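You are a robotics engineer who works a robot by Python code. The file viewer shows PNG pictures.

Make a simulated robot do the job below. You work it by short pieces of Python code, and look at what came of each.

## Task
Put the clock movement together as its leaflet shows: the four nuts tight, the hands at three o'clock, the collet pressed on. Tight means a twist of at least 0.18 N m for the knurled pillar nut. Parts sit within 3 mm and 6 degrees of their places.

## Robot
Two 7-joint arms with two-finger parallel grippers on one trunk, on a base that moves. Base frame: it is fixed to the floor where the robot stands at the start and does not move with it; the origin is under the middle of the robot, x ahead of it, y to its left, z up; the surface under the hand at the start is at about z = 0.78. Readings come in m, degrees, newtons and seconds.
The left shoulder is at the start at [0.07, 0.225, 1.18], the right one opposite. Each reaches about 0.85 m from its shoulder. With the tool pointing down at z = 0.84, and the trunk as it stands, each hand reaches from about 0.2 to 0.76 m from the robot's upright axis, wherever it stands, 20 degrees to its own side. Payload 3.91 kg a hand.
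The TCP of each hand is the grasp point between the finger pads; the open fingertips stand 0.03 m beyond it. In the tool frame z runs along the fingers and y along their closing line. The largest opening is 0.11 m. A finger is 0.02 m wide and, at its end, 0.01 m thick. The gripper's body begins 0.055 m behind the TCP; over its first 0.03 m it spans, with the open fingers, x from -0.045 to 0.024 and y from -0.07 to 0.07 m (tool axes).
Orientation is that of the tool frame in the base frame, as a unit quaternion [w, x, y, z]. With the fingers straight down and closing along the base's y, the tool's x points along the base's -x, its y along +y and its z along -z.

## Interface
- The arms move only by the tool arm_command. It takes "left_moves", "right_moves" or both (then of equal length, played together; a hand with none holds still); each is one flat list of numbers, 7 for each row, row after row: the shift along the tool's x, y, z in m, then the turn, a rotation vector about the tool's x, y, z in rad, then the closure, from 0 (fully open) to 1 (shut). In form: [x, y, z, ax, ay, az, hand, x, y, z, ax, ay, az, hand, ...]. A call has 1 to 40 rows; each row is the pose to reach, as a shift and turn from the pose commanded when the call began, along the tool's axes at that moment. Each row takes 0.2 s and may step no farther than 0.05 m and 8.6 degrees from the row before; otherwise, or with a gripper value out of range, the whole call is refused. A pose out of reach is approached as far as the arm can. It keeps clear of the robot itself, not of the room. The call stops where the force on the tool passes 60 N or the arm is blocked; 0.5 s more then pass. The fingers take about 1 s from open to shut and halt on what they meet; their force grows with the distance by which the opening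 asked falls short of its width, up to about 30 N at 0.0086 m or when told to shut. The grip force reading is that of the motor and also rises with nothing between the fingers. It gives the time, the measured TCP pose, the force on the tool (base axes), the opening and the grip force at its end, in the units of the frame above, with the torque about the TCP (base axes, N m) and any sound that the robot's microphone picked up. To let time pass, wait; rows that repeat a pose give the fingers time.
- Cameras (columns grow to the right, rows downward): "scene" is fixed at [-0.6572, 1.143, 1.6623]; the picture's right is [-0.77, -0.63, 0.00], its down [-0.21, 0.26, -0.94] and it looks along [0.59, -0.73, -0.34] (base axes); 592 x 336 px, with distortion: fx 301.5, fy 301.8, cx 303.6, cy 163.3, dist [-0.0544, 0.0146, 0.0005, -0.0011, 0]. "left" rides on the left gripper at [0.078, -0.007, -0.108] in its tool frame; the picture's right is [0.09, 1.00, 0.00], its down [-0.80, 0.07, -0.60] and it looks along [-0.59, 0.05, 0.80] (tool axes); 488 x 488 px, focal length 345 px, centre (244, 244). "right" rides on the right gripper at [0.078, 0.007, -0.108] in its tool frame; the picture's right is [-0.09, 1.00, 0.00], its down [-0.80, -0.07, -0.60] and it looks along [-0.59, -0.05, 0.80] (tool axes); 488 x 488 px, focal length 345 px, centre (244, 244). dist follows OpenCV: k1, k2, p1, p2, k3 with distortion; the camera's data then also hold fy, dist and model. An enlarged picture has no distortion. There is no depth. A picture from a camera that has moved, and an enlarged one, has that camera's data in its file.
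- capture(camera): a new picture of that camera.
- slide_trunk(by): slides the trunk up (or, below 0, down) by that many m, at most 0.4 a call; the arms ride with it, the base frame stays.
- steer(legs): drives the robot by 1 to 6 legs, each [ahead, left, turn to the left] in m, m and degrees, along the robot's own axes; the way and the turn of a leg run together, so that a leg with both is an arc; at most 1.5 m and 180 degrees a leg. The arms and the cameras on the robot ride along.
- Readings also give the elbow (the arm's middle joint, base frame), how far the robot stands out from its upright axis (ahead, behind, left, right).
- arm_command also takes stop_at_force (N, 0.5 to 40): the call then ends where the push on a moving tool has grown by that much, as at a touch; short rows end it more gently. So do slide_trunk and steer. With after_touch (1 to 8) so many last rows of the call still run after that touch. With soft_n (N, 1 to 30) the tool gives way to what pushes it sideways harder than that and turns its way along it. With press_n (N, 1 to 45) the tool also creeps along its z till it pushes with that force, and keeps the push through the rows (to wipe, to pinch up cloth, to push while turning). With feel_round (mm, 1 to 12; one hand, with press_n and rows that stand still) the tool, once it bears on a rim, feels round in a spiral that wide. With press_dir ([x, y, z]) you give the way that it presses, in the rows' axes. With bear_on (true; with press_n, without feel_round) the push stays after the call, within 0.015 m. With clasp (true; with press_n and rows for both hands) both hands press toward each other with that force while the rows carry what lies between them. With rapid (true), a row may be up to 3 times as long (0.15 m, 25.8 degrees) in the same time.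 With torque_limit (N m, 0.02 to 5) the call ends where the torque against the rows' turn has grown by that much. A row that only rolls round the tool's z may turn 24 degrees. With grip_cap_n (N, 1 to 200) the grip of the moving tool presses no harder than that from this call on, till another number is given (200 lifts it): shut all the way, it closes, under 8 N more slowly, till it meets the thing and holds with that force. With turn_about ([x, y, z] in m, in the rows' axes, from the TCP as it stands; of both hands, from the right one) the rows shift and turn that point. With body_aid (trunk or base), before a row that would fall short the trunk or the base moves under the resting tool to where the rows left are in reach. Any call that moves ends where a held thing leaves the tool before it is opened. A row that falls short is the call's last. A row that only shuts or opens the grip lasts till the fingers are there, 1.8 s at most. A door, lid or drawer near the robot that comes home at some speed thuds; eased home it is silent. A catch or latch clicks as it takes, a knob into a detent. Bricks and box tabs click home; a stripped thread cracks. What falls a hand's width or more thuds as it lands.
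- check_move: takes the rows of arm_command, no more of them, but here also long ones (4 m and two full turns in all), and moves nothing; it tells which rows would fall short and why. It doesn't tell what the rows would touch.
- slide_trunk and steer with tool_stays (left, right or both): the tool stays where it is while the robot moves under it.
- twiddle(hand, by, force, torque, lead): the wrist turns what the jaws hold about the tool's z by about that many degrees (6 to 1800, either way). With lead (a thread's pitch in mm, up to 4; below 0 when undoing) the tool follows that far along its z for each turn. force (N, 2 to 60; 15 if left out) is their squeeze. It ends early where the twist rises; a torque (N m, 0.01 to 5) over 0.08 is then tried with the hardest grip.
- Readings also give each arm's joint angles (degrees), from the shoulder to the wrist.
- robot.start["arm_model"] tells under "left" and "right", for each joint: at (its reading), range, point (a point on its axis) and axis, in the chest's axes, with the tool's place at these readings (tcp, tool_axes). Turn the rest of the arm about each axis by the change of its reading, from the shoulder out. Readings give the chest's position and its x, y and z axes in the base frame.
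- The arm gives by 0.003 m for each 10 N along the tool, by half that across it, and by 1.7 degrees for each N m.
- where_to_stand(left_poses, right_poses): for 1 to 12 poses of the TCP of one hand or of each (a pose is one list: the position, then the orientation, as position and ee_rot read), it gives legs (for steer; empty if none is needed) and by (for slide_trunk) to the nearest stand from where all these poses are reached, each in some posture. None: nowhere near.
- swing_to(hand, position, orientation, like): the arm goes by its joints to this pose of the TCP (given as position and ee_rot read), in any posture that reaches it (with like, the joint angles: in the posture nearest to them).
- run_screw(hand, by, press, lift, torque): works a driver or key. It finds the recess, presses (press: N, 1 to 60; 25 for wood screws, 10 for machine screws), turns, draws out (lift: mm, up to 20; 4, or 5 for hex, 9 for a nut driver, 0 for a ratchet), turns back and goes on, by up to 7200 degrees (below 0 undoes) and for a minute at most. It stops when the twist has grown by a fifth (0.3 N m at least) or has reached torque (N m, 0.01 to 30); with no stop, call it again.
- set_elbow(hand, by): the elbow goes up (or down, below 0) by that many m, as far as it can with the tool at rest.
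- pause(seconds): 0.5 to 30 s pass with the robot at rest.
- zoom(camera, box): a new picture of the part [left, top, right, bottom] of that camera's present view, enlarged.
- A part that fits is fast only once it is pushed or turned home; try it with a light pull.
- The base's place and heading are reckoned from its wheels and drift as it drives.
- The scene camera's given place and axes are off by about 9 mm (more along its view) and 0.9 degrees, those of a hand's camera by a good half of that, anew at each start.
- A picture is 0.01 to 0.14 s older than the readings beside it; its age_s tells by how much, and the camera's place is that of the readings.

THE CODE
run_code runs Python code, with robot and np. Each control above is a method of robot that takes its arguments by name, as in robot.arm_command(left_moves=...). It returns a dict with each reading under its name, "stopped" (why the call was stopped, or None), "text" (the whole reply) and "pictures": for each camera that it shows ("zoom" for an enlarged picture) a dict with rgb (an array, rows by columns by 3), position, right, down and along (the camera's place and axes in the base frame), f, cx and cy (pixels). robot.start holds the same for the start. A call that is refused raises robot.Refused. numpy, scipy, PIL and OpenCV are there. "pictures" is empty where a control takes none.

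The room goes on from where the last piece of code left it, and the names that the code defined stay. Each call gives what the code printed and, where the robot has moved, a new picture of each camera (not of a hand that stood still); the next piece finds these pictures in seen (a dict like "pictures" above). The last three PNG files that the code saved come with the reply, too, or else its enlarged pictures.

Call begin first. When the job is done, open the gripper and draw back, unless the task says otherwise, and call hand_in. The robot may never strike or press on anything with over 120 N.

Request:
begin()

```text
The code runs in /workdir/runs/start0.
time_s: 0.0
left_position: [0.334, 0.3824, 1.1492]
left_ee_rot: [0.0, 0.0, 1.0, -0.001]
left_wrist_force: [0.6, 0.2, 1.1]
left_torque: [-0.01, 0.0, 0.01]
left_width: 0.1098
left_grasp_force: 0.0
left_joint angles: [14.1, 135.0, 5.6, 119.7, -83.6, 48.4, 119.0]
left_elbow: [0.0353, 0.4351, 1.3922]
right_position: [0.4733, 0.0554, 1.1722]
right_ee_rot: [-0.001, 0.0, 1.0, -0.001]
right_wrist_force: [0.0, 0.3, -0.6]
right_torque: [-0.02, -0.01, -0.03]
right_width: 0.1099
right_grasp_force: 0.0
right_joint angles: [155.0, -9.5, -135.5, 81.0, -36.0, 71.0, -170.2]
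right_elbow: [0.2082, -0.1625, 1.4402]
trunk travel left (down, up): [-0.675, 0.265]
robot x, y, heading: [0.0008, 0.0021, 0.0]
stands out: [0.519, 0.265, 0.518, 0.286]
chest position: [0.0027, 0.0023, 1.1841]
chest axes: [[1.0, 0.0, -0.0029], [0.0, 1.0, -0.002], [0.0029, 0.002, 1.0]]
at 0 s; pictures: scene, right, left
```

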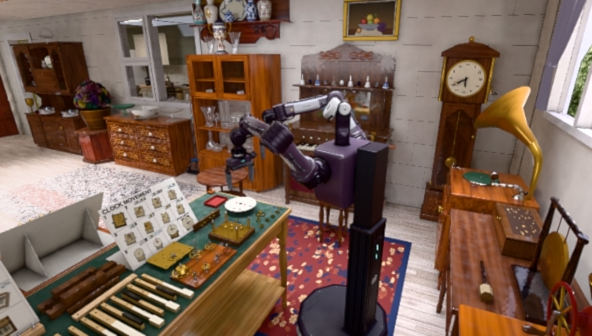

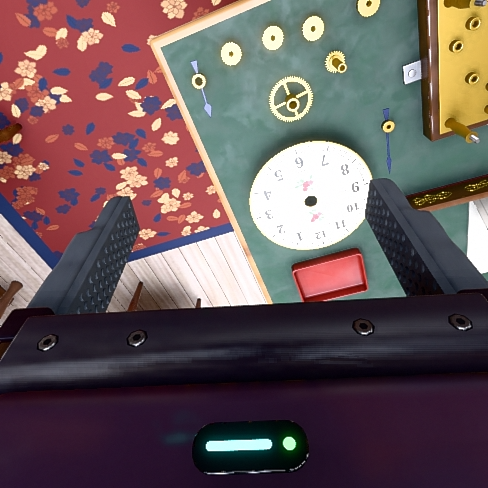

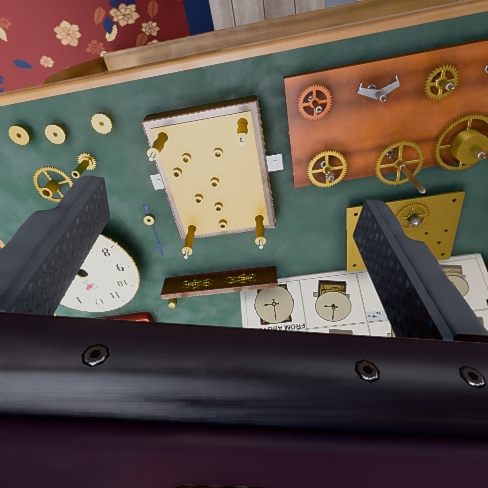

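```python
print(robot.start.keys())
print(robot.start['arm_model'])
for k,v in robot.start['pictures'].items():
    print(k,{a:b for a,b in v.items() if a!='rgb'})
r=robot.zoom(camera='scene',box=[90,170,210,280])
r=robot.zoom(camera='scene',box=[140,180,290,300])
```

```text
dict_keys(['stopped', 'text', 'time_s', 'left_position', 'left_ee_rot', 'left_wrist_force', 'left_torque', 'left_width', 'left_grasp_force', 'left_joint angles', 'left_elbow', 'right_position', 'right_ee_rot', 'right_wrist_force', 'right_torque', 'right_width', 'right_grasp_force', 'right_joint angles', 'right_elbow', 'trunk travel left (down, up)', 'robot x, y, heading', 'stands out', 'chest position', 'chest axes', 'pictures', 'arm_model'])
{'left': {'at': [14.06, 135.04, 5.57, 119.68, -83.64, 48.41, 119.04], 'range': [[-66.0, 170.0], [-23.0, 147.0], [-147.0, 147.0], [2.0, 144.0], [-84.0, 84.0], [-115.0, 115.0], [-172.0, 172.0]], 'point': [[0.0666, 0.1527, -0.0033], [0.0666, 0.2227, -0.0032], [0.0509, 0.2861, 0.0587], [0.0334, 0.4328, 0.2092], [0.299, 0.3277, 0.2042], [0.3264, 0.3769, 0.1547], [0.3267, 0.3771, 0.0997]], 'axis': [[0.0, -1.0, -0.002], [0.9693, -0.0005, 0.2457], [0.1739, -0.7053, -0.6873], [0.2669, 0.7055, -0.6565], [-0.3183, -0.5784, -0.7511], [-0.8745, 0.4851, -0.0029], [-0.0049, -0.0027, 1.0]], 'slides': [False, False, False, False, False, False, False], 'tcp': [0.3274, 0.3774, -0.0353], 'tool_axes': [[-1.0, -0.0004, -0.0049], [-0.0004, 1.0, 0.0027], [0.0049, 0.0027, -1.0]]}, 'right': {'at': [155.0, -9.49, -135.48, 81.0, -35.96, 71.05, -170.24], 'range': [[-66.0, 170.0], [-23.0, 147.0], [-147.0, 147.0], [2.0, 144.0], [-84.0, 84.0], [-115.0, 115.0], [-172.0, 172.0]], 'point': [[0.0666, -0.1573, -0.0039], [0.0666, -0.2273, -0.0041], [0.1039, -0.2127, 0.0765], [0.2028, -0.1646, 0.2565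], [0.3961, 0.0387, 0.202], [0.4661, 0.0508, 0.178], [0.4664, 0.0509, 0.123]], 'axis': [[0.0, -1.0, -0.002], [0.9075, 0.0008, -0.42], [0.4142, 0.1631, 0.8954], [-0.6857, 0.7028, 0.1892], [0.3155, 0.0527, 0.9475], [-0.1698, 0.9855, 0.0017], [0.0049, 0.0026, -1.0]], 'slides': [False, False, False, False, False, False, False], 'tcp': [0.467, 0.0513, -0.012], 'tool_axes': [[-1.0, -0.0003, -0.0049], [-0.0003, 1.0, 0.0026], [0.0049, 0.0026, -1.0]]}}
scene {'position': array([-0.6572,  1.143 ,  1.6623]), 'right': array([-0.7746, -0.6324,  0.    ]), 'down': array([-0.2146,  0.2628, -0.9407]), 'along': array([ 0.5949, -0.7287, -0.3393]), 'f': 301.5, 'cx': 303.6, 'cy': 163.3, 'fy': 301.8, 'dist': array([-0.0544,  0.0146,  0.0005, -0.0011,  0.    ]), 'model': 'radial', 'age_s': 0.106}
right {'position': array([0.396 , 0.0622, 1.2807]), 'right': array([ 0.0878,  0.9961, -0.0021]), 'down': array([ 0.8008, -0.0694,  0.5949]), 'along': array([ 0.5924, -0.0539, -0.8038]), 'f': 345.3, 'cx': 244.0, 'cy': 244.0, 'age_s': 0.084}
left {'position': array([0.2552, 0.3756, 1.258 ]), 'right': array([-0.088 ,  0.9961, -0.0017]), 'down': array([0.8013, 0.0717, 0.5939]), 'along': array([ 0.5917,  0.0509, -0.8045]), 'f': 345.3, 'cx': 244.0, 'cy': 244.0, 'age_s': 0.093}
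at 0 s; pictures: 002_zoom.png, 003_zoom.png
```

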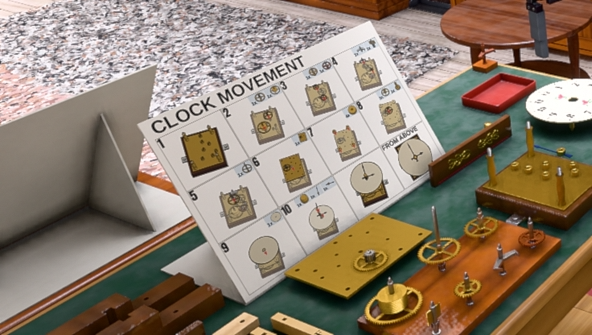

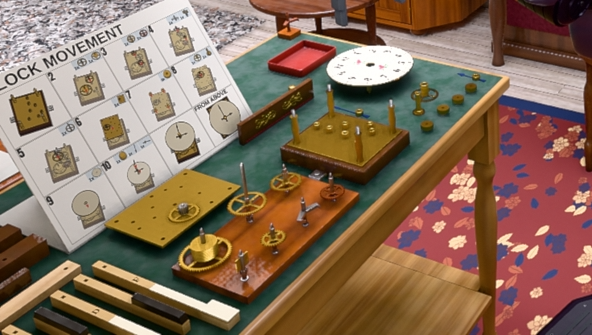

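```python
import cv2, time, json
from PIL import Image
from scipy.spatial.transform import Rotation as Rot
np.set_printoptions(precision=4,suppress=True,linewidth=160)
def ray(p,u,v):
    d=p['along']+p['right']*(u-p['cx'])/p['f']+p['down']*(v-p['cy'])/p.get('fy',p['f'])
    return d/np.linalg.norm(d)
def onz(p,u,v,z):
    d=ray(p,u,v); t=(z-p['position'][2])/d[2]
    return p['position']+t*d
def proj(p,X):
    X=np.asarray(X,float)-p['position']
    z=X@p['along']
    return np.stack([p['cx']+p['f']*(X@p['right'])/z,p['cy']+p.get('fy',p['f'])*(X@p['down'])/z],-1)
def tri(obs):
    A=np.zeros((3,3));b=np.zeros(3)
    for p,u,v in obs:
        d=ray(p,u,v);M=np.eye(3)-np.outer(d,d);A+=M;b+=M@p['position']
    X=np.linalg.solve(A,b)
    return X,[np.round(proj(p,X)-[u,v],1) for p,u,v in obs]
L=robot.start['pictures']['left'];Rr=robot.start['pictures']['right']
for n,(u,v) in dict(edge1=(0,100),edge2=(488,8),plate=(208,175),dial=(100,275),leaf_bl=(243,295),leaf_br=(488,254),front=(405,235),rack=(380,130),nut1=(18,135),nut3=(101,123)).items():
    print(n,onz(L,u,v,0.78))
for n,(u,v) in dict(corner=(122,38),dial=(311,200),nut1=(231,53),nut4=(369,6),tray=(330,275)).items():
    print(n,onz(Rr,u,v,0.78))
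print(tri([(L,101,123),(Rr,369,6)]))
print(tri([(L,149,220),(Rr,388,126)]))
print(tri([(L,83,273),(Rr,311,200)]))
a=robot.zoom(camera='left',box=[120,80,300,260])
a=robot.zoom(camera='left',box=[270,30,488,280])
a=robot.zoom(camera='right',box=[170,0,430,260])
```

```text
edge1 [0.4006 0.065  0.78  ]
edge2 [0.248 0.654 0.78 ]
plate [0.4835 0.3408 0.78  ]
dial [0.7013 0.1475 0.78  ]
leaf_bl [0.7289 0.4147 0.78  ]
leaf_br [0.5903 0.8344 0.78  ]
front [0.5637 0.6746 0.78  ]
rack [0.3948 0.5759 0.78  ]
nut1 [0.4464 0.0747 0.78  ]
nut3 [0.4193 0.1929 0.78  ]
corner [ 0.4322 -0.0954  0.78  ]
dial [0.6847 0.1465 0.78  ]
nut1 [0.4606 0.0388 0.78  ]
nut4 [0.4258 0.2083 0.78  ]
tray [0.8535 0.1875 0.78  ]
(array([0.4194, 0.201 , 0.7963]), [array([2.1, 4.5]), array([-1.6, -5.5])])
(array([0.5679, 0.2494, 0.7887]), [array([0.3, 0.9]), array([-0.4, -1.1])])
(array([0.6608, 0.1395, 0.8213]), [array([0. , 0.1]), array([-0. , -0.1])])
at 0 s; pictures: 004_zoom.png, 005_zoom.png, 006_zoom.png
```

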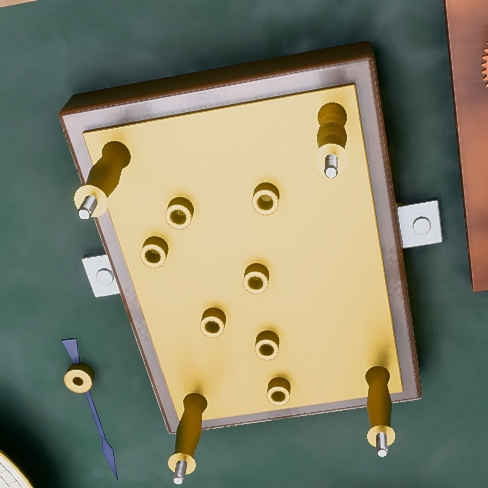

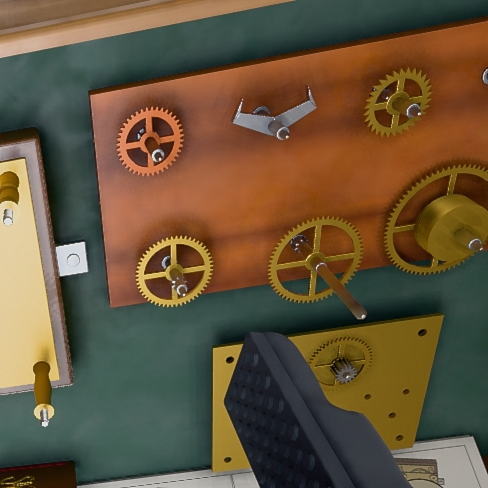

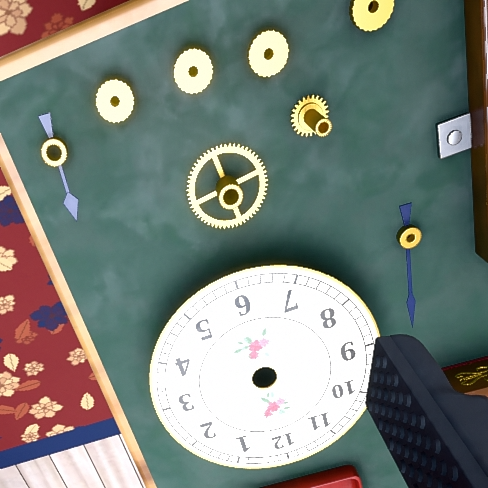

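```python
R0=np.array([[-1,0,0],[0,1,0],[0,0,-1.]]).T
def Rz(d): return Rot.from_euler('z',d,degrees=True).as_matrix()
def Ry(d): return Rot.from_euler('y',d,degrees=True).as_matrix()
def Rx(d): return Rot.from_euler('x',d,degrees=True).as_matrix()
def Rdown(yaw,tilt=0,roll=0): return Rz(yaw)@Ry(-tilt)@Rx(roll)@R0
def q2R(q): return Rot.from_quat([q[1],q[2],q[3],q[0]]).as_matrix()
def R2q(R):
    q=Rot.from_matrix(R).as_quat(); return [float(q[3]),float(q[0]),float(q[1]),float(q[2])]
ST=dict(robot.start); GRIP={'left':0.0,'right':0.0}
def upd(r):
    for k,v in r.items():
        if k!='pictures': ST[k]=v
    return r
def pose(h): return np.array(ST[h+'_position'],float),q2R(ST[h+'_ee_rot'])
def rows_to(h,P,R,g=None,step=0.04,ang=7.5,frm=None,nmin=1):
    p0,Rc=pose(h) if frm is None else frm
    dp=Rc.T@(np.asarray(P,float)-p0); rv=Rot.from_matrix(Rc.T@R).as_rotvec()
    n=int(max(nmin,np.ceil(np.linalg.norm(dp)/step),np.ceil(np.degrees(np.linalg.norm(rv))/ang)))
    g=GRIP[h] if g is None else g
    return [list(dp*(i+1)/n)+list(rv*(i+1)/n)+[g] for i in range(n)]
def flat(rows): return [float(x) for r in rows for x in r]
def cmd(h,rows,**kw):
    r=robot.arm_command(**{h+'_moves':flat(rows)},**kw); upd(r); GRIP[h]=rows[-1][6]
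    if r['stopped']: print('STOPPED:',r['stopped'])
    return r
def show(h):
    p,R=pose(h)
    e=Rot.from_matrix(R@R0.T).as_euler('ZYX',degrees=True)
    print(h,'p',p,'yaw/tilt/roll',np.round([e[0],-e[1],e[2]],2),'F',ST[h+'_wrist_force'],'T',ST[h+'_torque'],'w',ST[h+'_width'],'gf',ST[h+'_grasp_force'],'q',ST[h+'_joint angles'])
def chk(h,P,R):
    r=robot.check_move(**{h+'_moves':flat(rows_to(h,P,R))}); return r['text']
def move(h,P,R,g=None,step=0.04,ang=7.5,**kw):
    rows=rows_to(h,P,R,g,step,ang)
    while len(rows)>40:
        cmd(h,rows[:40],**kw); rows=rows_to(h,P,R,g,step,ang)
    return cmd(h,rows,**kw)
Rt=Rdown(14.5,30)
Pt=np.array([0.396,0.564,1.21])-Rt@np.array([0.078,-0.007,-0.108])
print(Pt); print(chk('left',Pt,Rt))
```

```text
[0.5119 0.6012 1.1555]
every row is in reach
at 0 s; pictures: scene
```

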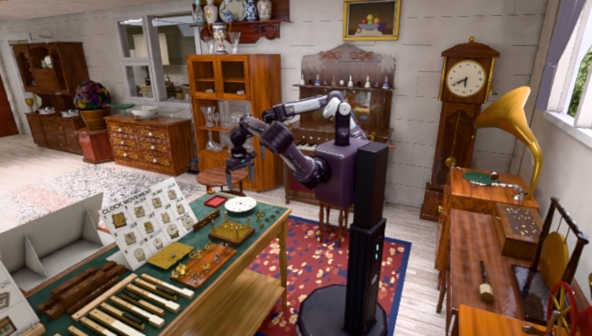

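```python
r=move('left',Pt,Rt); show('left'); print(r['text']); print(r['pictures'].keys())
```

```text
left p [0.5115 0.6004 1.1536] yaw/tilt/roll [14.55 29.87 -0.2 ] F [0.1, -0.6, 0.2] T [-0.04, -0.01, 0.0] w 0.1098 gf 0.0 q [-3.5, 127.1, -3.7, 80.6, -54.1, 29.5, 115.1]
time_s: 2.9
left_position: [0.5115, 0.6004, 1.1536]
left_ee_rot: [0.256, -0.122, 0.959, 0.031]
left_wrist_force: [0.1, -0.6, 0.2]
left_torque: [-0.04, -0.01, 0.0]
left_width: 0.1098
left_grasp_force: 0.0
left_joint angles: [-3.5, 127.1, -3.7, 80.6, -54.1, 29.5, 115.1]
left_elbow: [0.1019, 0.4638, 1.3553]
right_position: [0.4734, 0.0552, 1.1723]
right_ee_rot: [-0.001, 0.0, 1.0, -0.001]
right_wrist_force: [0.1, 0.3, 0.1]
right_torque: [0.0, -0.01, 0.0]
right_width: 0.1099
right_grasp_force: 0.0
right_joint angles: [155.1, -9.4, -135.5, 81.2, -36.0, 71.1, -170.3]
right_elbow: [0.208, -0.1629, 1.4394]
left joints allow a turn about the tool's z of: [310.0, -70.0]
trunk travel left (down, up): [-0.675, 0.265]
robot x, y, heading: [0.0008, 0.0021, 0.0]
stands out: [0.55, 0.265, 0.67, 0.285]
chest position: [0.0037, 0.0035, 1.1835]
chest axes: [[1.0, 0.0, -0.0034], [0.0, 1.0, -0.0026], [0.0034, 0.0026, 1.0]]
dict_keys([])
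at 3 s; pictures: scene, left
```

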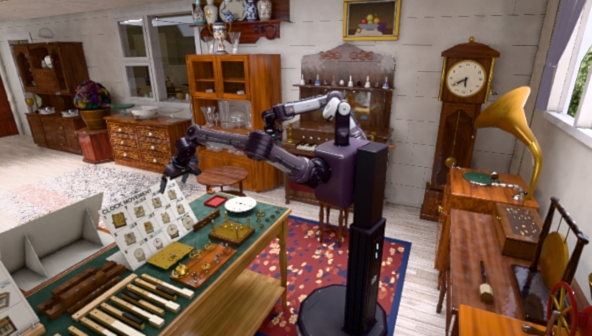

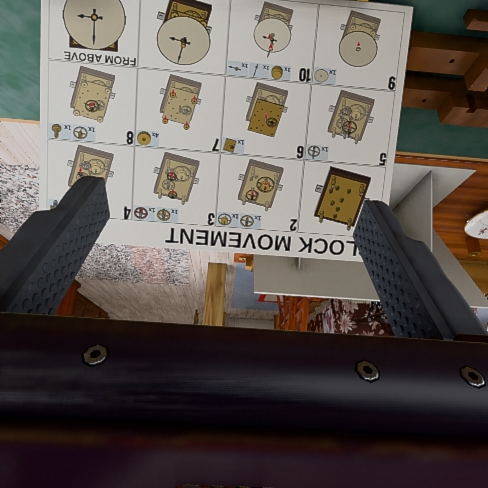

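```python
def Z(cam,box):
    r=robot.zoom(camera=cam,box=[float(b) for b in box]); return r['pictures']['zoom']
def cap(cam):
    r=robot.capture(camera=cam); return r['pictures'][cam]
def save(im,name): Image.fromarray(np.ascontiguousarray(im).astype(np.uint8)).save(name)
def rot180(im): return im[::-1,::-1]
ims=[rot180(Z('left',b)['rgb']) for b in ([300,150,390,240],[215,148,305,238],[130,142,220,232],[45,135,135,225])]
print(ims[0].shape)
save(np.vstack([np.hstack(ims[:2]),np.hstack(ims[2:])]),'a.png')
ims=[rot180(Z('left',b)['rgb']) for b in ([305,80,395,170],[218,72,308,162],[132,65,222,155],[45,60,135,150])]
save(np.vstack([np.hstack(ims[:2]),np.hstack(ims[2:])]),'b.png')
ims=[rot180(Z('left',b)['rgb']) for b in ([312,0,402,90],[224,0,314,90],[137,0,227,90],[47,0,137,90])]
save(np.vstack([np.hstack(ims[:2]),np.hstack(ims[2:])]),'c.png')
```

```text
(488, 488, 3)
at 3 s; pictures: a.png, b.png, c.png
```

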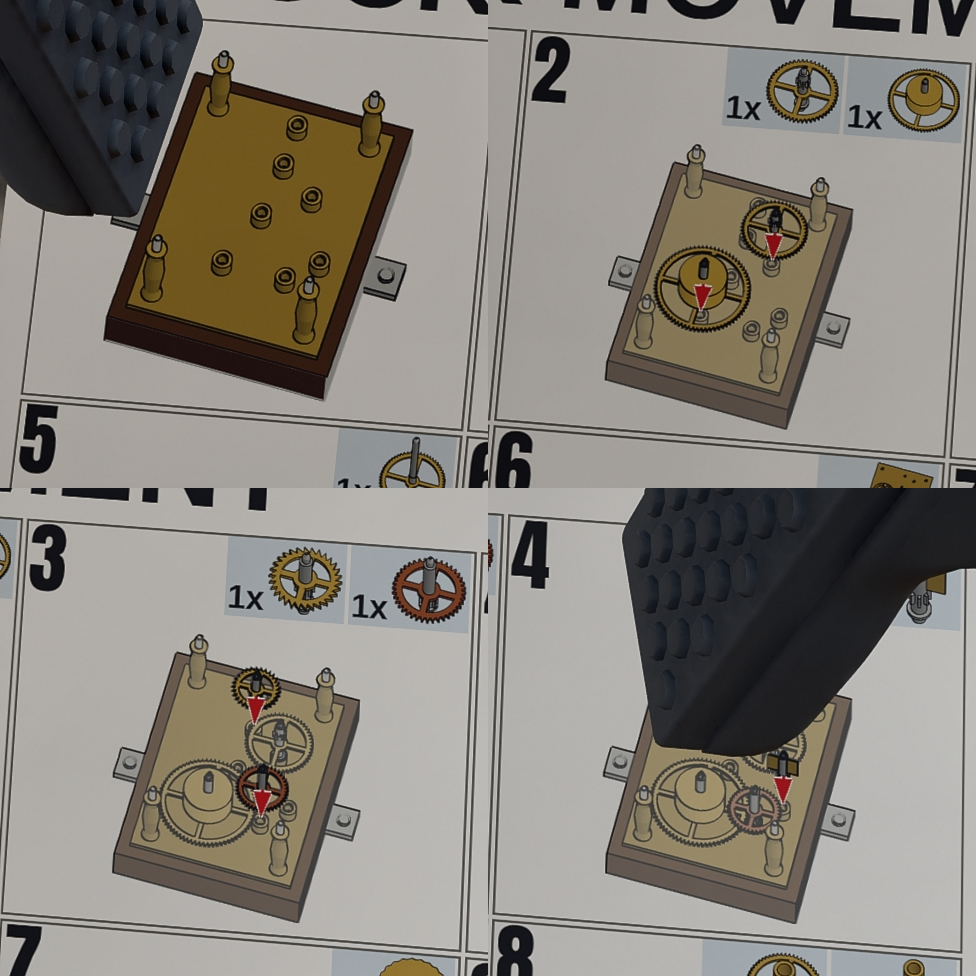

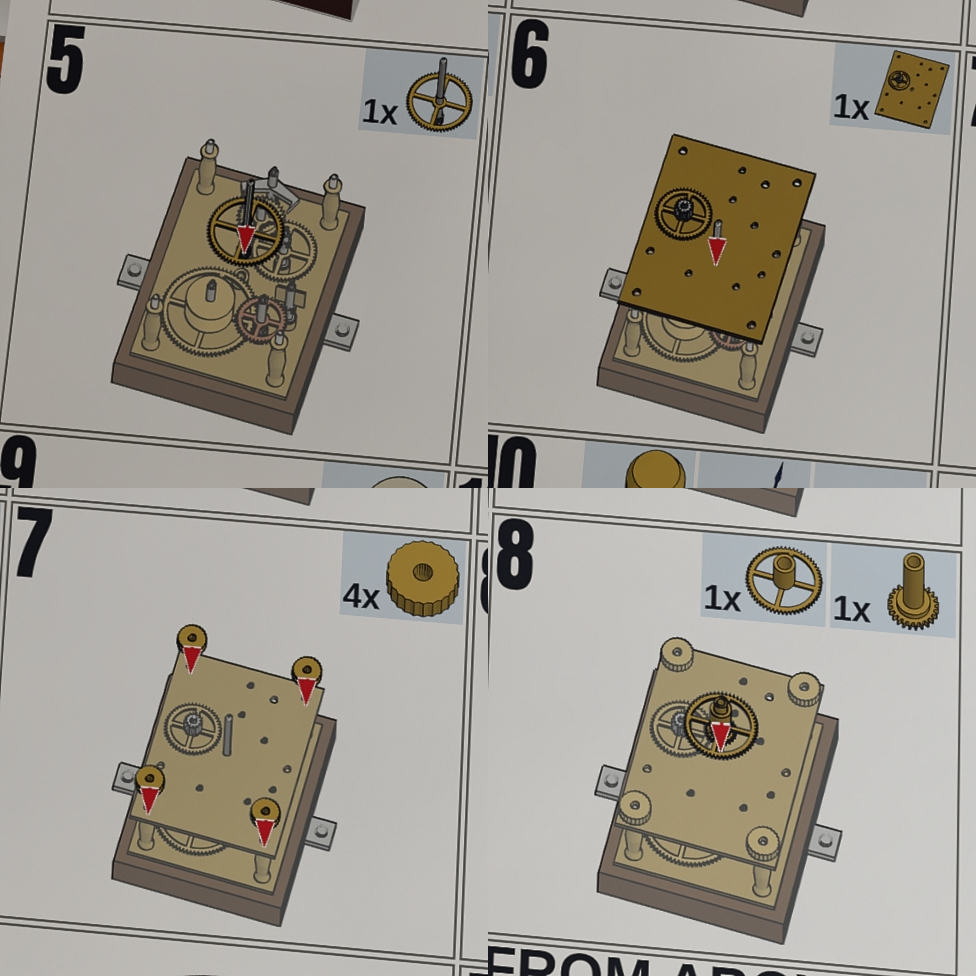

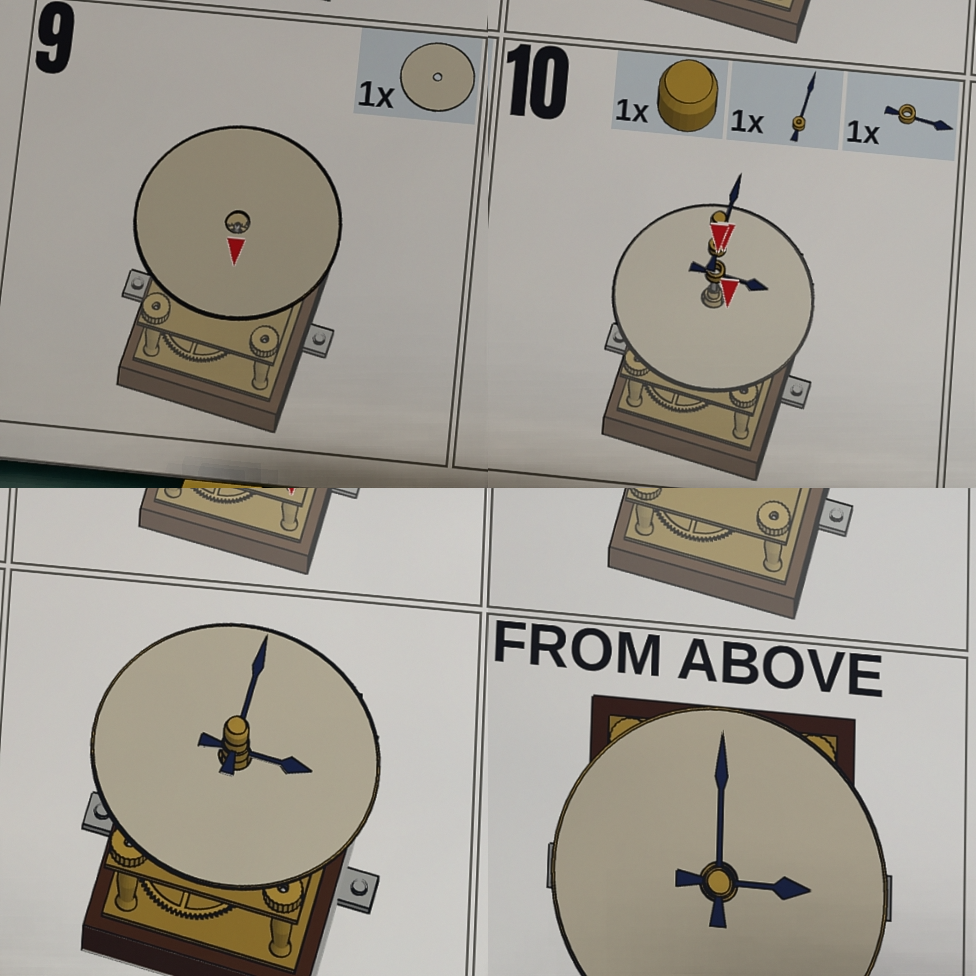

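```python
Rt=Rdown(5,42)
Pt=np.array([0.43,0.54,1.20])-Rt@np.array([0.078,-0.007,-0.108])
print(Pt); print(chk('left',Pt,Rt))
r=move('left',Pt,Rt); show('left')
```

```text
[0.5591 0.5583 1.1719]
every row is in reach
left p [0.558  0.5587 1.1725] yaw/tilt/roll [ 5.34 41.99  0.16] F [-0.6, 0.3, 0.0] T [0.03, 0.0, -0.02] w 0.1098 gf 0.2 q [-0.7, 121.9, 0.3, 86.4, -45.5, 21.9, 113.5]
at 5 s; pictures: scene, left
```

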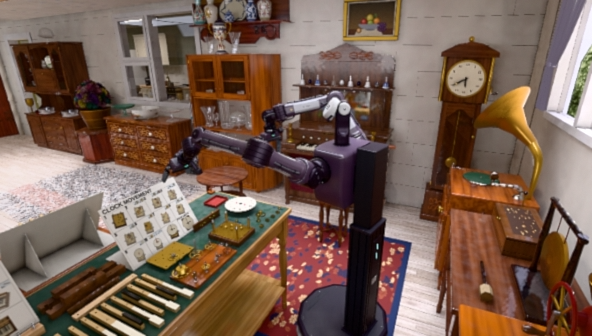

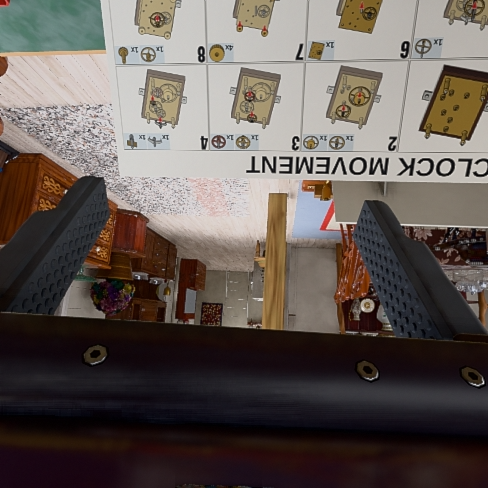

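```python
def up(im,s): return cv2.resize(np.ascontiguousarray(im),None,fx=s,fy=s,interpolation=cv2.INTER_CUBIC)
save(up(rot180(Z('left',[118,62,210,154])['rgb']),2),'a.png')
save(up(rot180(Z('left',[208,62,300,154])['rgb']),2),'b.png')
save(up(rot180(Z('left',[300,62,395,157])['rgb']),2),'c.png')
```

```text
at 5 s; pictures: a.png, b.png, c.png
```

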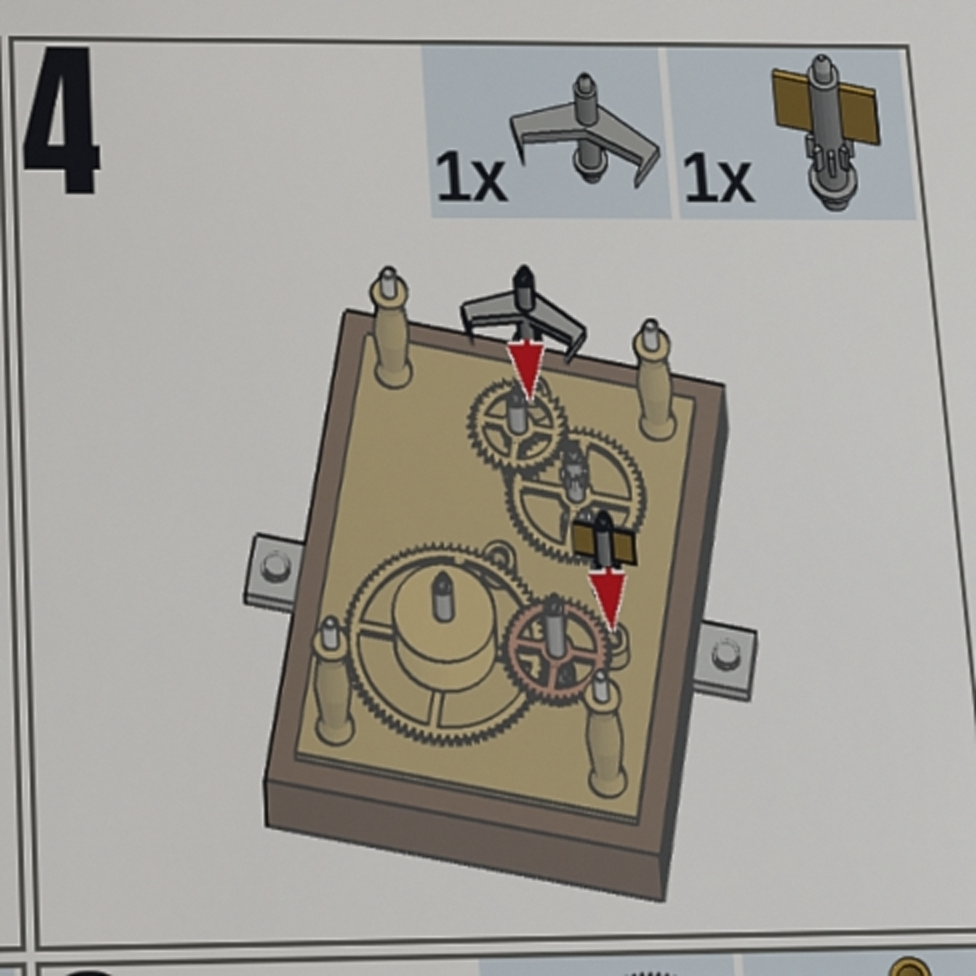

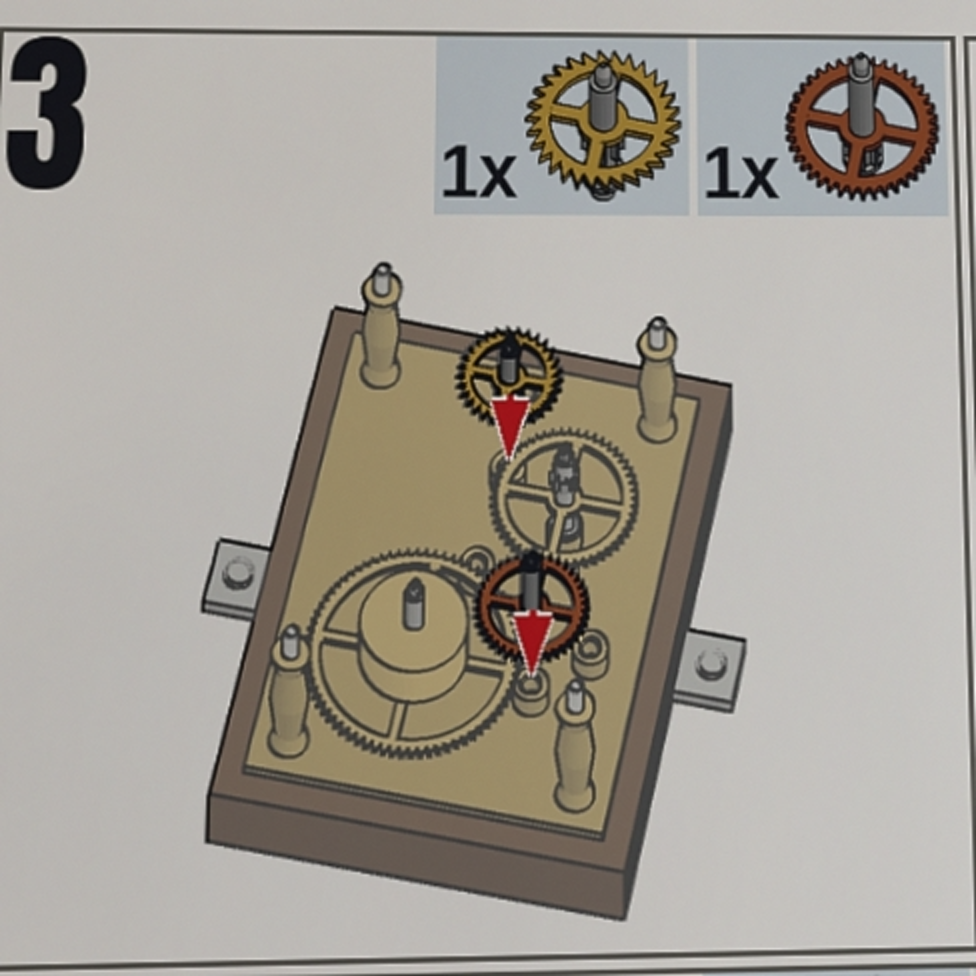

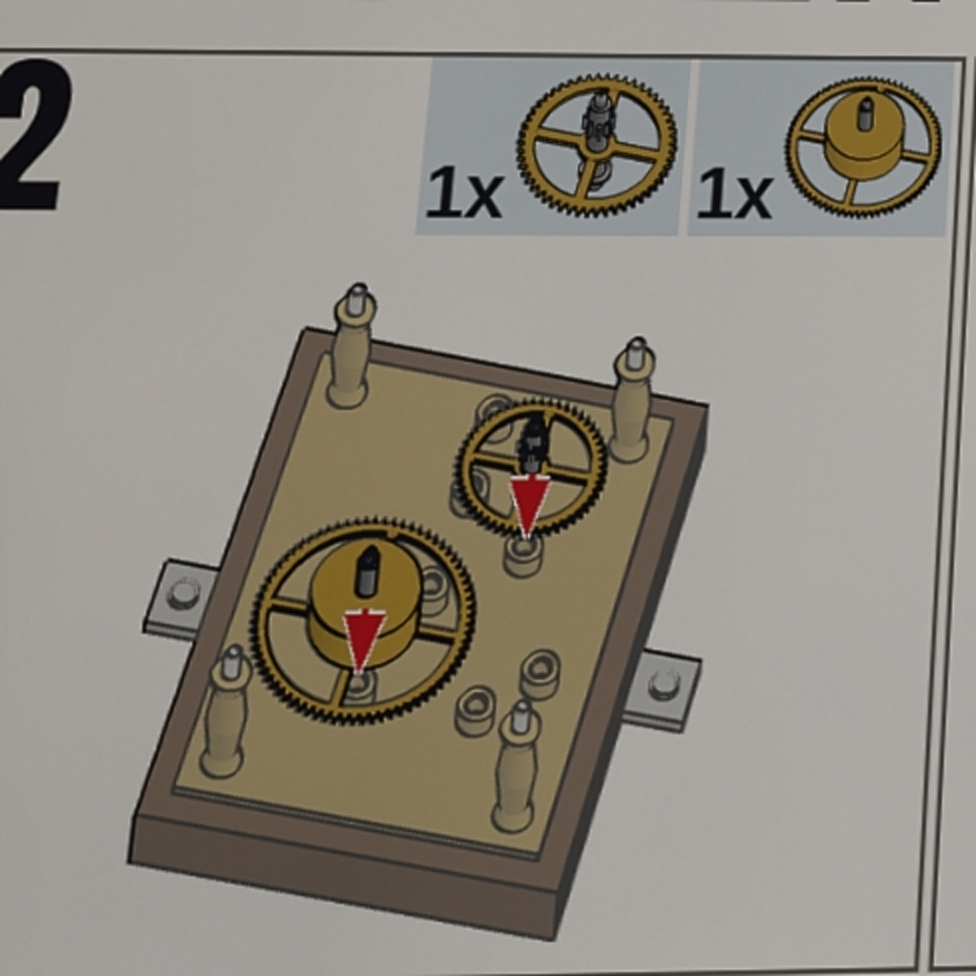

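```python
Rt=Rdown(20,-15)
Pt=np.array([0.20,0.45,1.13])
print(chk('left',Pt,Rt))
r=move('left',Pt,Rt); show('left')
```

```text
left hand would fall short: row 9, 10 (row 9: joint 2, 5 at its end (1 is at the shoulder); short by 0.004 m and 1.0 degrees; another posture of the arm reaches the last pose; with body_aid the robot looks for a place from which the rows are in reach)
left p [0.2391 0.4647 1.1326] yaw/tilt/roll [18.18 -8.35 -0.64] F [0.2, 0.3, -0.8] T [-0.02, -0.01, 0.02] w 0.1098 gf 0.1 q [25.4, 146.4, -23.3, 119.5, -83.5, 52.8, 112.1]
at 7 s; pictures: scene, left
```

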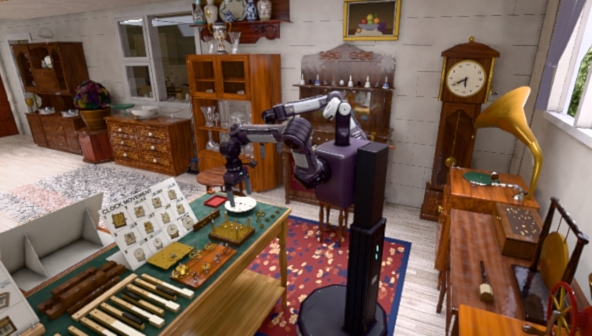

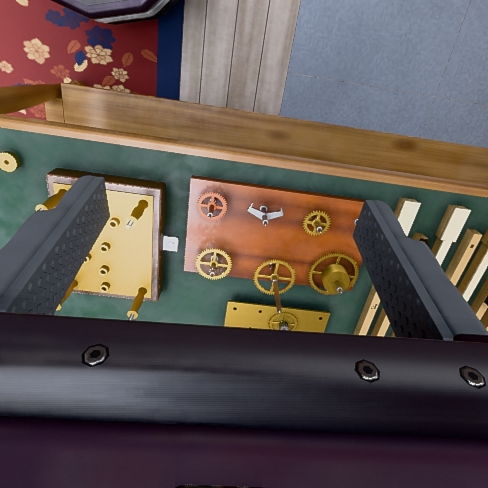

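```python
p=seen['left']
a=onz(p,0,115,0.78);b=onz(p,488,188,0.78); d=b-a; print(a,b,np.degrees(np.arctan2(-d[0],d[1])))
n=np.array([d[1],-d[0],0])/np.linalg.norm(d); print('edge dist',a@n)
for zz in (0.15,0.2,0.25):
    a=onz(p,63,85,zz);b=onz(p,488,143,zz); print(zz,a@n,b@n)
r=move('left',[0.36,0.36,1.14],Rdown(0)); show('left')
```

```text
[0.364  0.1764 0.78  ] [0.1943 0.8239 0.78  ] 14.694363366488137
edge dist 0.39689223759460024
0.15 0.4306988906563868 0.4044324512112196
0.2 0.42421052930117026 0.39913704286922713
0.25 0.41772216794595374 0.39384163452723464
left p [0.3611 0.3594 1.1398] yaw/tilt/roll [ 0.   -0.57  0.  ] F [0.1, -0.5, -0.1] T [-0.04, 0.03, 0.0] w 0.1098 gf 0.2 q [7.8, 141.9, 6.3, 119.3, -71.3, 51.3, 127.4]
at 8 s; pictures: scene, left
```

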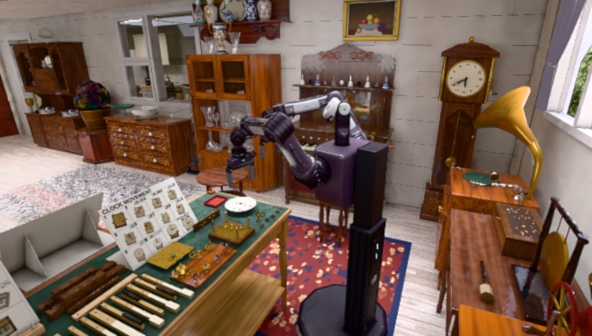

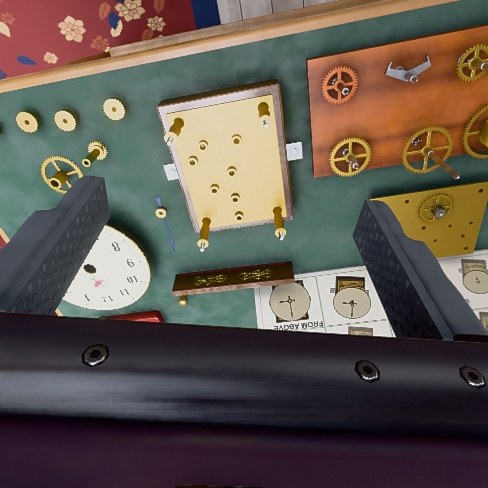

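```python
r=upd(robot.steer(legs=[[0,0,14.7],[0.04,0.22,0]])); print(r['text'])
```

```text
time_s: 11.7
left_position: [0.2355, 0.6679, 1.1387]
left_ee_rot: [-0.003, -0.132, 0.991, -0.003]
left_wrist_force: [-0.2, -0.1, -0.1]
left_torque: [0.0, 0.01, 0.03]
left_width: 0.1098
left_grasp_force: 0.0
left_joint angles: [7.5, 142.9, 9.5, 120.3, -71.5, 52.5, 130.3]
left_elbow: [-0.0637, 0.6267, 1.4211]
right_position: [0.4255, 0.4041, 1.1719]
right_ee_rot: [-0.001, -0.132, 0.991, -0.003]
right_wrist_force: [0.2, 0.9, -0.4]
right_torque: [0.01, 0.02, 0.04]
right_width: 0.1099
right_grasp_force: 0.1
right_joint angles: [155.9, -6.8, -136.0, 83.4, -35.8, 70.4, -171.3]
right_elbow: [0.2284, 0.1088, 1.4431]
trunk travel left (down, up): [-0.674, 0.266]
robot x, y, heading: [-0.0168, 0.2262, 15.1]
stands out: [0.519, 0.265, 0.507, 0.266]
chest position: [-0.0201, 0.2451, 1.181]
chest axes: [[0.9657, 0.2596, -0.0032], [-0.2596, 0.9655, -0.0184], [-0.0017, 0.0186, 0.9998]]
at 12 s; pictures: scene, right, left
```

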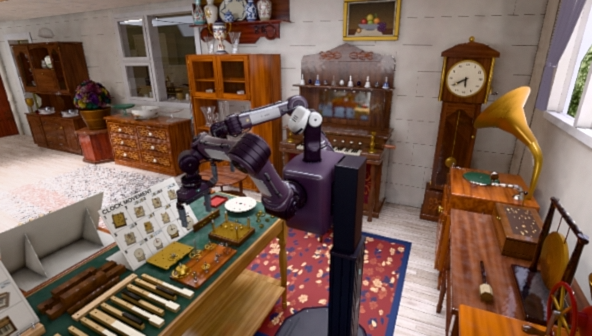

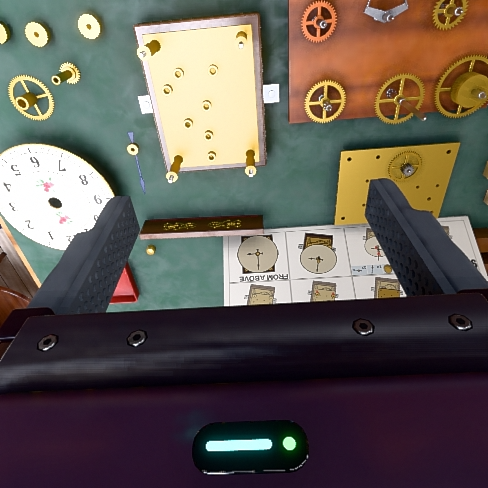

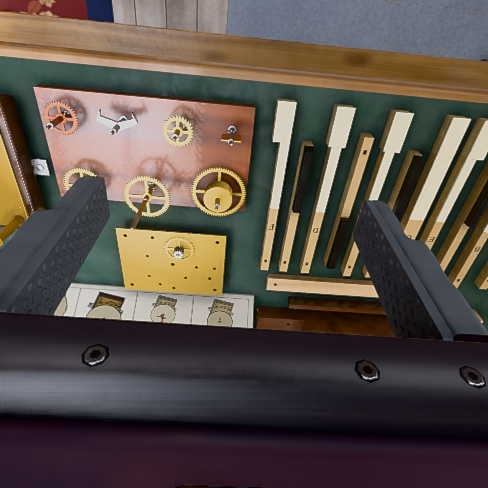

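```python
r=upd(robot.pause(seconds=2)); print(ST['chest position'],ST['chest axes'],ST['robot x, y, heading'],ST['left_position'])
TO=np.array([-0.0168,0.2262,0]); TR=Rz(15.0)
def toT(p): return TR.T@(np.asarray(p,float)-TO)
def toB(p): return TR@np.asarray(p,float)+TO
def pose(h): return toT(ST[h+'_position']),TR.T@q2R(ST[h+'_ee_rot'])
def force(h): return TR.T@np.array(ST[h+'_wrist_force'])
def torq(h): return TR.T@np.array(ST[h+'_torque'])
def show(h):
    p,R=pose(h)
    e=Rot.from_matrix(R@R0.T).as_euler('ZYX',degrees=True)
    print(h,'p',p,'ytr',np.round([e[0],-e[1],e[2]],2),'F',force(h).round(1),'T',torq(h).round(2),'w',ST[h+'_width'],'gf',ST[h+'_grasp_force'],'q',ST[h+'_joint angles'])
def picT(p):
    q=dict(p); q['position']=toT(p['position'])
    for k in('right','down','along'): q[k]=TR.T@np.asarray(p[k])
    return q
AM=robot.start['arm_model']
def chest():
    return toT(ST['chest position']),TR.T@np.array(ST['chest axes']).T
def fk(h,q,full=False):
    m=AM[h]; R=np.eye(3); t=np.zeros(3); pts=[]
    for i in range(7):
        a=np.array(m['axis'][i]);a/=np.linalg.norm(a);c=np.array(m['point'][i])
        pts.append(R@c+t)
        Ri=Rot.from_rotvec(a*np.radians(q[i]-m['at'][i])).as_matrix()
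        t=t+R@(c-Ri@c); R=R@Ri
    cp,cR=chest()
    P=cR@(R@np.array(m['tcp'])+t)+cp; RR=cR@R@np.array(m['tool_axes']).T
    if full: return P,RR,np.array([cR@x+cp for x in pts])
    return P,RR
from scipy.optimize import least_squares
def ik(h,P,R,q0,w=0.002,dz=0):
    rg=np.array(AM[h]['range']);mid=rg.mean(1);half=(rg[:,1]-rg[:,0])/2
    def f(q):
        p,Rr_=fk(h,q); p=p+[0,0,dz]
        return np.r_[(p-P)*10,Rot.from_matrix(Rr_@R.T).as_rotvec()*2,w*((q-mid)/half)**3*10]
    s=least_squares(f,np.clip(q0,rg[:,0]+.1,rg[:,1]-.1),bounds=(rg[:,0],rg[:,1]))
    e=f(s.x); return s.x,np.linalg.norm(e[:3])/10,np.degrees(np.linalg.norm(e[3:6])/2)
for h in('left','right'):
    show(h); print(fk(h,ST[h+'_joint angles'])[0])
rng=np.random.default_rng(0)
for h,P,y in (('left',[0.51,0,0.88],0),('left',[0.48,0.3,0.86],0),('right',[0.51,0,0.88],0),('right',[0.45,-0.25,0.82],0)):
    sols=[]
    for i in range(12):
        rg=np.array(AM[h]['range']);q,e,a=ik(h,np.array(P),Rdown(y),rng.uniform(rg[:,0],rg[:,1]))
        if e<0.002 and a<1 and not any(np.abs(q-s).max()<5 for s in sols): sols.append(q); print(h,P,q.round(0),fk(h,q,True)[2][3])
```

```text
[-0.0192, 0.2441, 1.1811] [[0.9658, 0.2592, -0.003], [-0.2593, 0.9657, -0.0167], [-0.0014, 0.0169, 0.9999]] [-0.0168, 0.2262, 15.1] [0.2353, 0.6664, 1.138]
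left p [0.3574 0.36   1.138 ] ytr [ 0.06 -0.36 -0.07] F [ 0.2 -0.5  0. ] T [-0.01  0.    0.  ] w 0.1098 gf 0.1 q [7.8, 142.9, 9.2, 120.5, -71.6, 52.3, 130.2]
[0.3534 0.3583 1.1366]
right p [0.4715 0.0557 1.1715] ytr [ 0.06 -0.02 -0.11] F [-0.6 -0.2 -0.5] T [-0.01 -0.01 -0.01] w 0.1099 gf 0.0 q [156.0, -6.6, -135.7, 83.8, -35.8, 70.2, -171.0]
[0.4673 0.0543 1.17  ]
left [0.51, 0, 0.88] [ 101.    3. -114.   75.  -71.   16.  162.] [0.3652 0.2374 1.2238]
left [0.51, 0, 0.88] [ 121.  -11. -145.   84.  -32.   37. -172.] [0.3272 0.1762 1.3135]
left [0.48, 0.3, 0.86] [-59. 138.  35. 102. -54.  16. 143.] [0.2737 0.4351 1.2766]
left [0.48, 0.3, 0.86] [ 121.  -23.  143.  103.   45.   19. -164.] [0.3188 0.1365 1.3047]
left [0.48, 0.3, 0.86] [ 105.   52. -119.   98.  -72.    6.  135.] [0.2635 0.4665 1.2114]
right [0.51, 0, 0.88] [ 101.    8. -113.   79.  -70.   15.  161.] [ 0.3644 -0.234   1.2305]
right [0.45, -0.25, 0.82] [  93.   54. -112.  103.  -69.   -2.  138.] [ 0.2621 -0.4398  1.186 ]
right [0.45, -0.25, 0.82] [-65. 138.  35. 106. -48.   9. 148.] [ 0.2856 -0.399   1.2678]
at 14 s; pictures: scene
```

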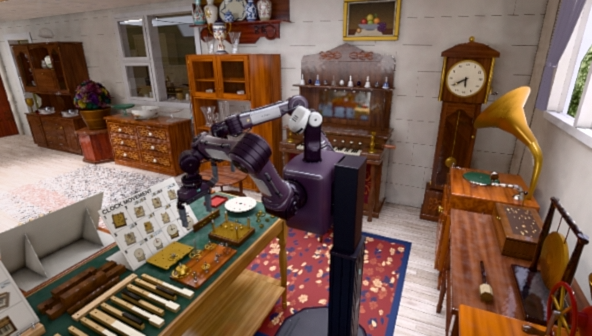

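```python
def margin(h,q):
    rg=np.array(AM[h]['range']); return np.minimum(q-rg[:,0],rg[:,1]-q).min()
def allik(h,P,R,n=16,dz=0):
    sols=[];rg=np.array(AM[h]['range'])
    for i in range(n):
        q,e,a=ik(h,np.array(P),R,rng.uniform(rg[:,0],rg[:,1]),dz=dz)
        if e<0.002 and a<1 and not any(np.abs(q-s).max()<8 for s in sols): sols.append(q)
    return sorted(sols,key=lambda q:-margin(h,q))
t0=time.time()
for h,P in (('left',[0.51,0,0.88]),('right',[0.51,0,0.88])):
  for y in (-90,0,90,180):
    for q in allik(h,P,Rdown(y),8)[:3]: print(h,y,q.round(0),round(margin(h,q)),fk(h,q,True)[2][3].round(2))
print(time.time()-t0)
print(fk('left',[0,0,0,0,0,0,0],True)); print(fk('left',[0,0,0,90,0,0,0],True)[:2]); print(fk('left',[0,0,0,90,0,90,0],True)[:2])
```

```text
left -90 [ 106.    1. -120.   77.  -65.   22.   76.] 19 [0.36 0.23 1.24]
left 0 [ 101.    3. -114.   75.  -71.   16.  162.] 10 [0.37 0.24 1.22]
left 90 [ 106.    1. -121.   77.  -64.   22. -103.] 20 [0.36 0.23 1.25]
left 180 [ 106.    1. -120.   77.  -65.   22.  -14.] 19 [0.36 0.23 1.25]
right -90 [ 106.    6. -121.   81.  -63.   20. -104.] 21 [ 0.36 -0.22  1.26]
right 0 [ 101.    8. -113.   79.  -70.   15.  161.] 11 [ 0.36 -0.23  1.23]
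right 0 [ 123.   -7. -147.   88.  -28.   34. -172.] 0 [ 0.33 -0.16  1.33]
right 180 [ 106.    6. -120.   81.  -64.   20.  -15.] 20 [ 0.36 -0.22  1.25]
9.42089319229126
(array([0.0686, 0.228 , 0.3241]), array([[-1.    , -0.0004, -0.0001],
       [-0.0003,  0.9999, -0.0147],
       [ 0.0001, -0.0147, -1.    ]]), array([[0.0688, 0.1706, 1.1751],
       [0.0688, 0.2406, 1.174 ],
       [0.0687, 0.2393, 1.084 ],
       [0.0887, 0.2362, 0.8741],
       [0.0687, 0.232 , 0.5891],
       [0.0687, 0.2308, 0.5141],
       [0.0686, 0.23  , 0.4591]]))
(array([0.6387, 0.236 , 0.854 ]), array([[-0.0001, -0.0005,  1.    ],
       [-0.0147,  0.9999,  0.0005],
       [-0.9999, -0.0147, -0.0001]]))
(array([0.4487, 0.2387, 1.044 ]), array([[ 1.    , -0.0005,  0.0001],
       [ 0.0004,  0.9999,  0.0147],
       [-0.0001, -0.0147,  1.    ]]))
at 14 s; pictures: none, as the robot has not moved
```

```python
def swing(h,P,R,like=None):
    kw=dict(hand=h,position=[float(x) for x in toB(P)],orientation=R2q(TR@R))
    if like is not None: kw['like']=[float(x) for x in like]
    r=upd(robot.swing_to(**kw))
    if r['stopped']: print('STOPPED',r['stopped'])
    return r
Pr=np.array([0.50,-0.25,1.03]); q,e,a=ik('right',Pr,Rdown(180),np.array([110,30,-120,90,-60,30,-15.])); print(q,e,a)
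swing('right',Pr,Rdown(180),q); show('right')
```

```text
[ 135.0136   40.6854 -133.7881   97.7331  -73.9447   31.2522  -41.3165] 1.2054715287739861e-05 0.00412732823165161
right p [ 0.4999 -0.2495  1.0298] ytr [-179.94    0.02    0.11] F [ 0.4  0.3 -0.5] T [-0.01 -0.02 -0.02] w 0.1099 gf 0.0 q [134.2, 41.8, -132.2, 98.5, -75.2, 30.1, -41.3]
at 17 s; pictures: scene, right
```

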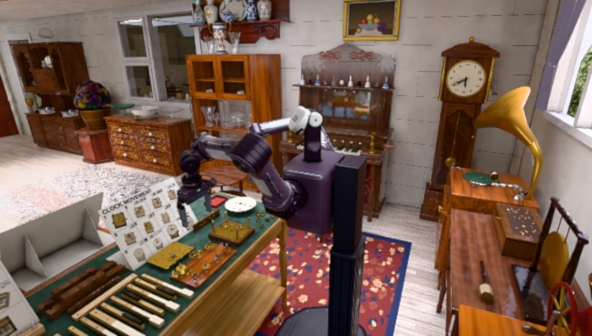

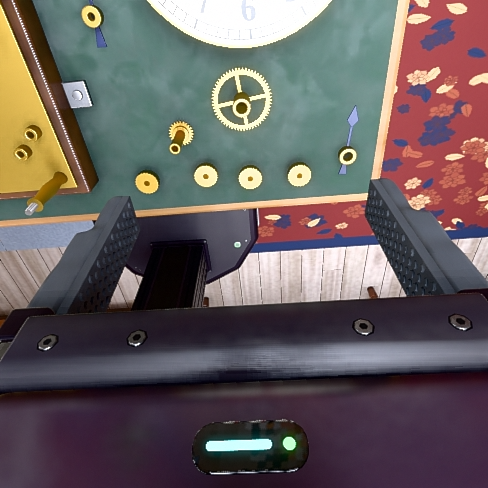

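```python
Pl=np.array([0.48,0.15,1.08]); q,e,a=ik('left',Pl,Rdown(180),np.array([110,30,-120,90,-60,30,-15.])); print(q,e,a)
swing('left',Pl,Rdown(180),q); show('left'); print(ST['chest position'],ST['chest axes'])
```

```text
[ 141.7986   23.0371 -129.2522   99.4498  -69.1085   43.1805  -22.4313] 9.376791596961327e-06 0.003927690212995557
left p [0.4791 0.1501 1.0802] ytr [-179.83    0.14    0.21] F [0.9 0.7 0.5] T [-0.02 -0.01  0.03] w 0.1098 gf 0.0 q [139.7, 25.0, -125.9, 100.5, -72.0, 40.8, -22.3]
[-0.0159, 0.2406, 1.1809] [[0.9658, 0.2592, -0.0042], [-0.2593, 0.9657, -0.0144], [0.0003, 0.015, 0.9999]]
at 23 s; pictures: scene, left
```

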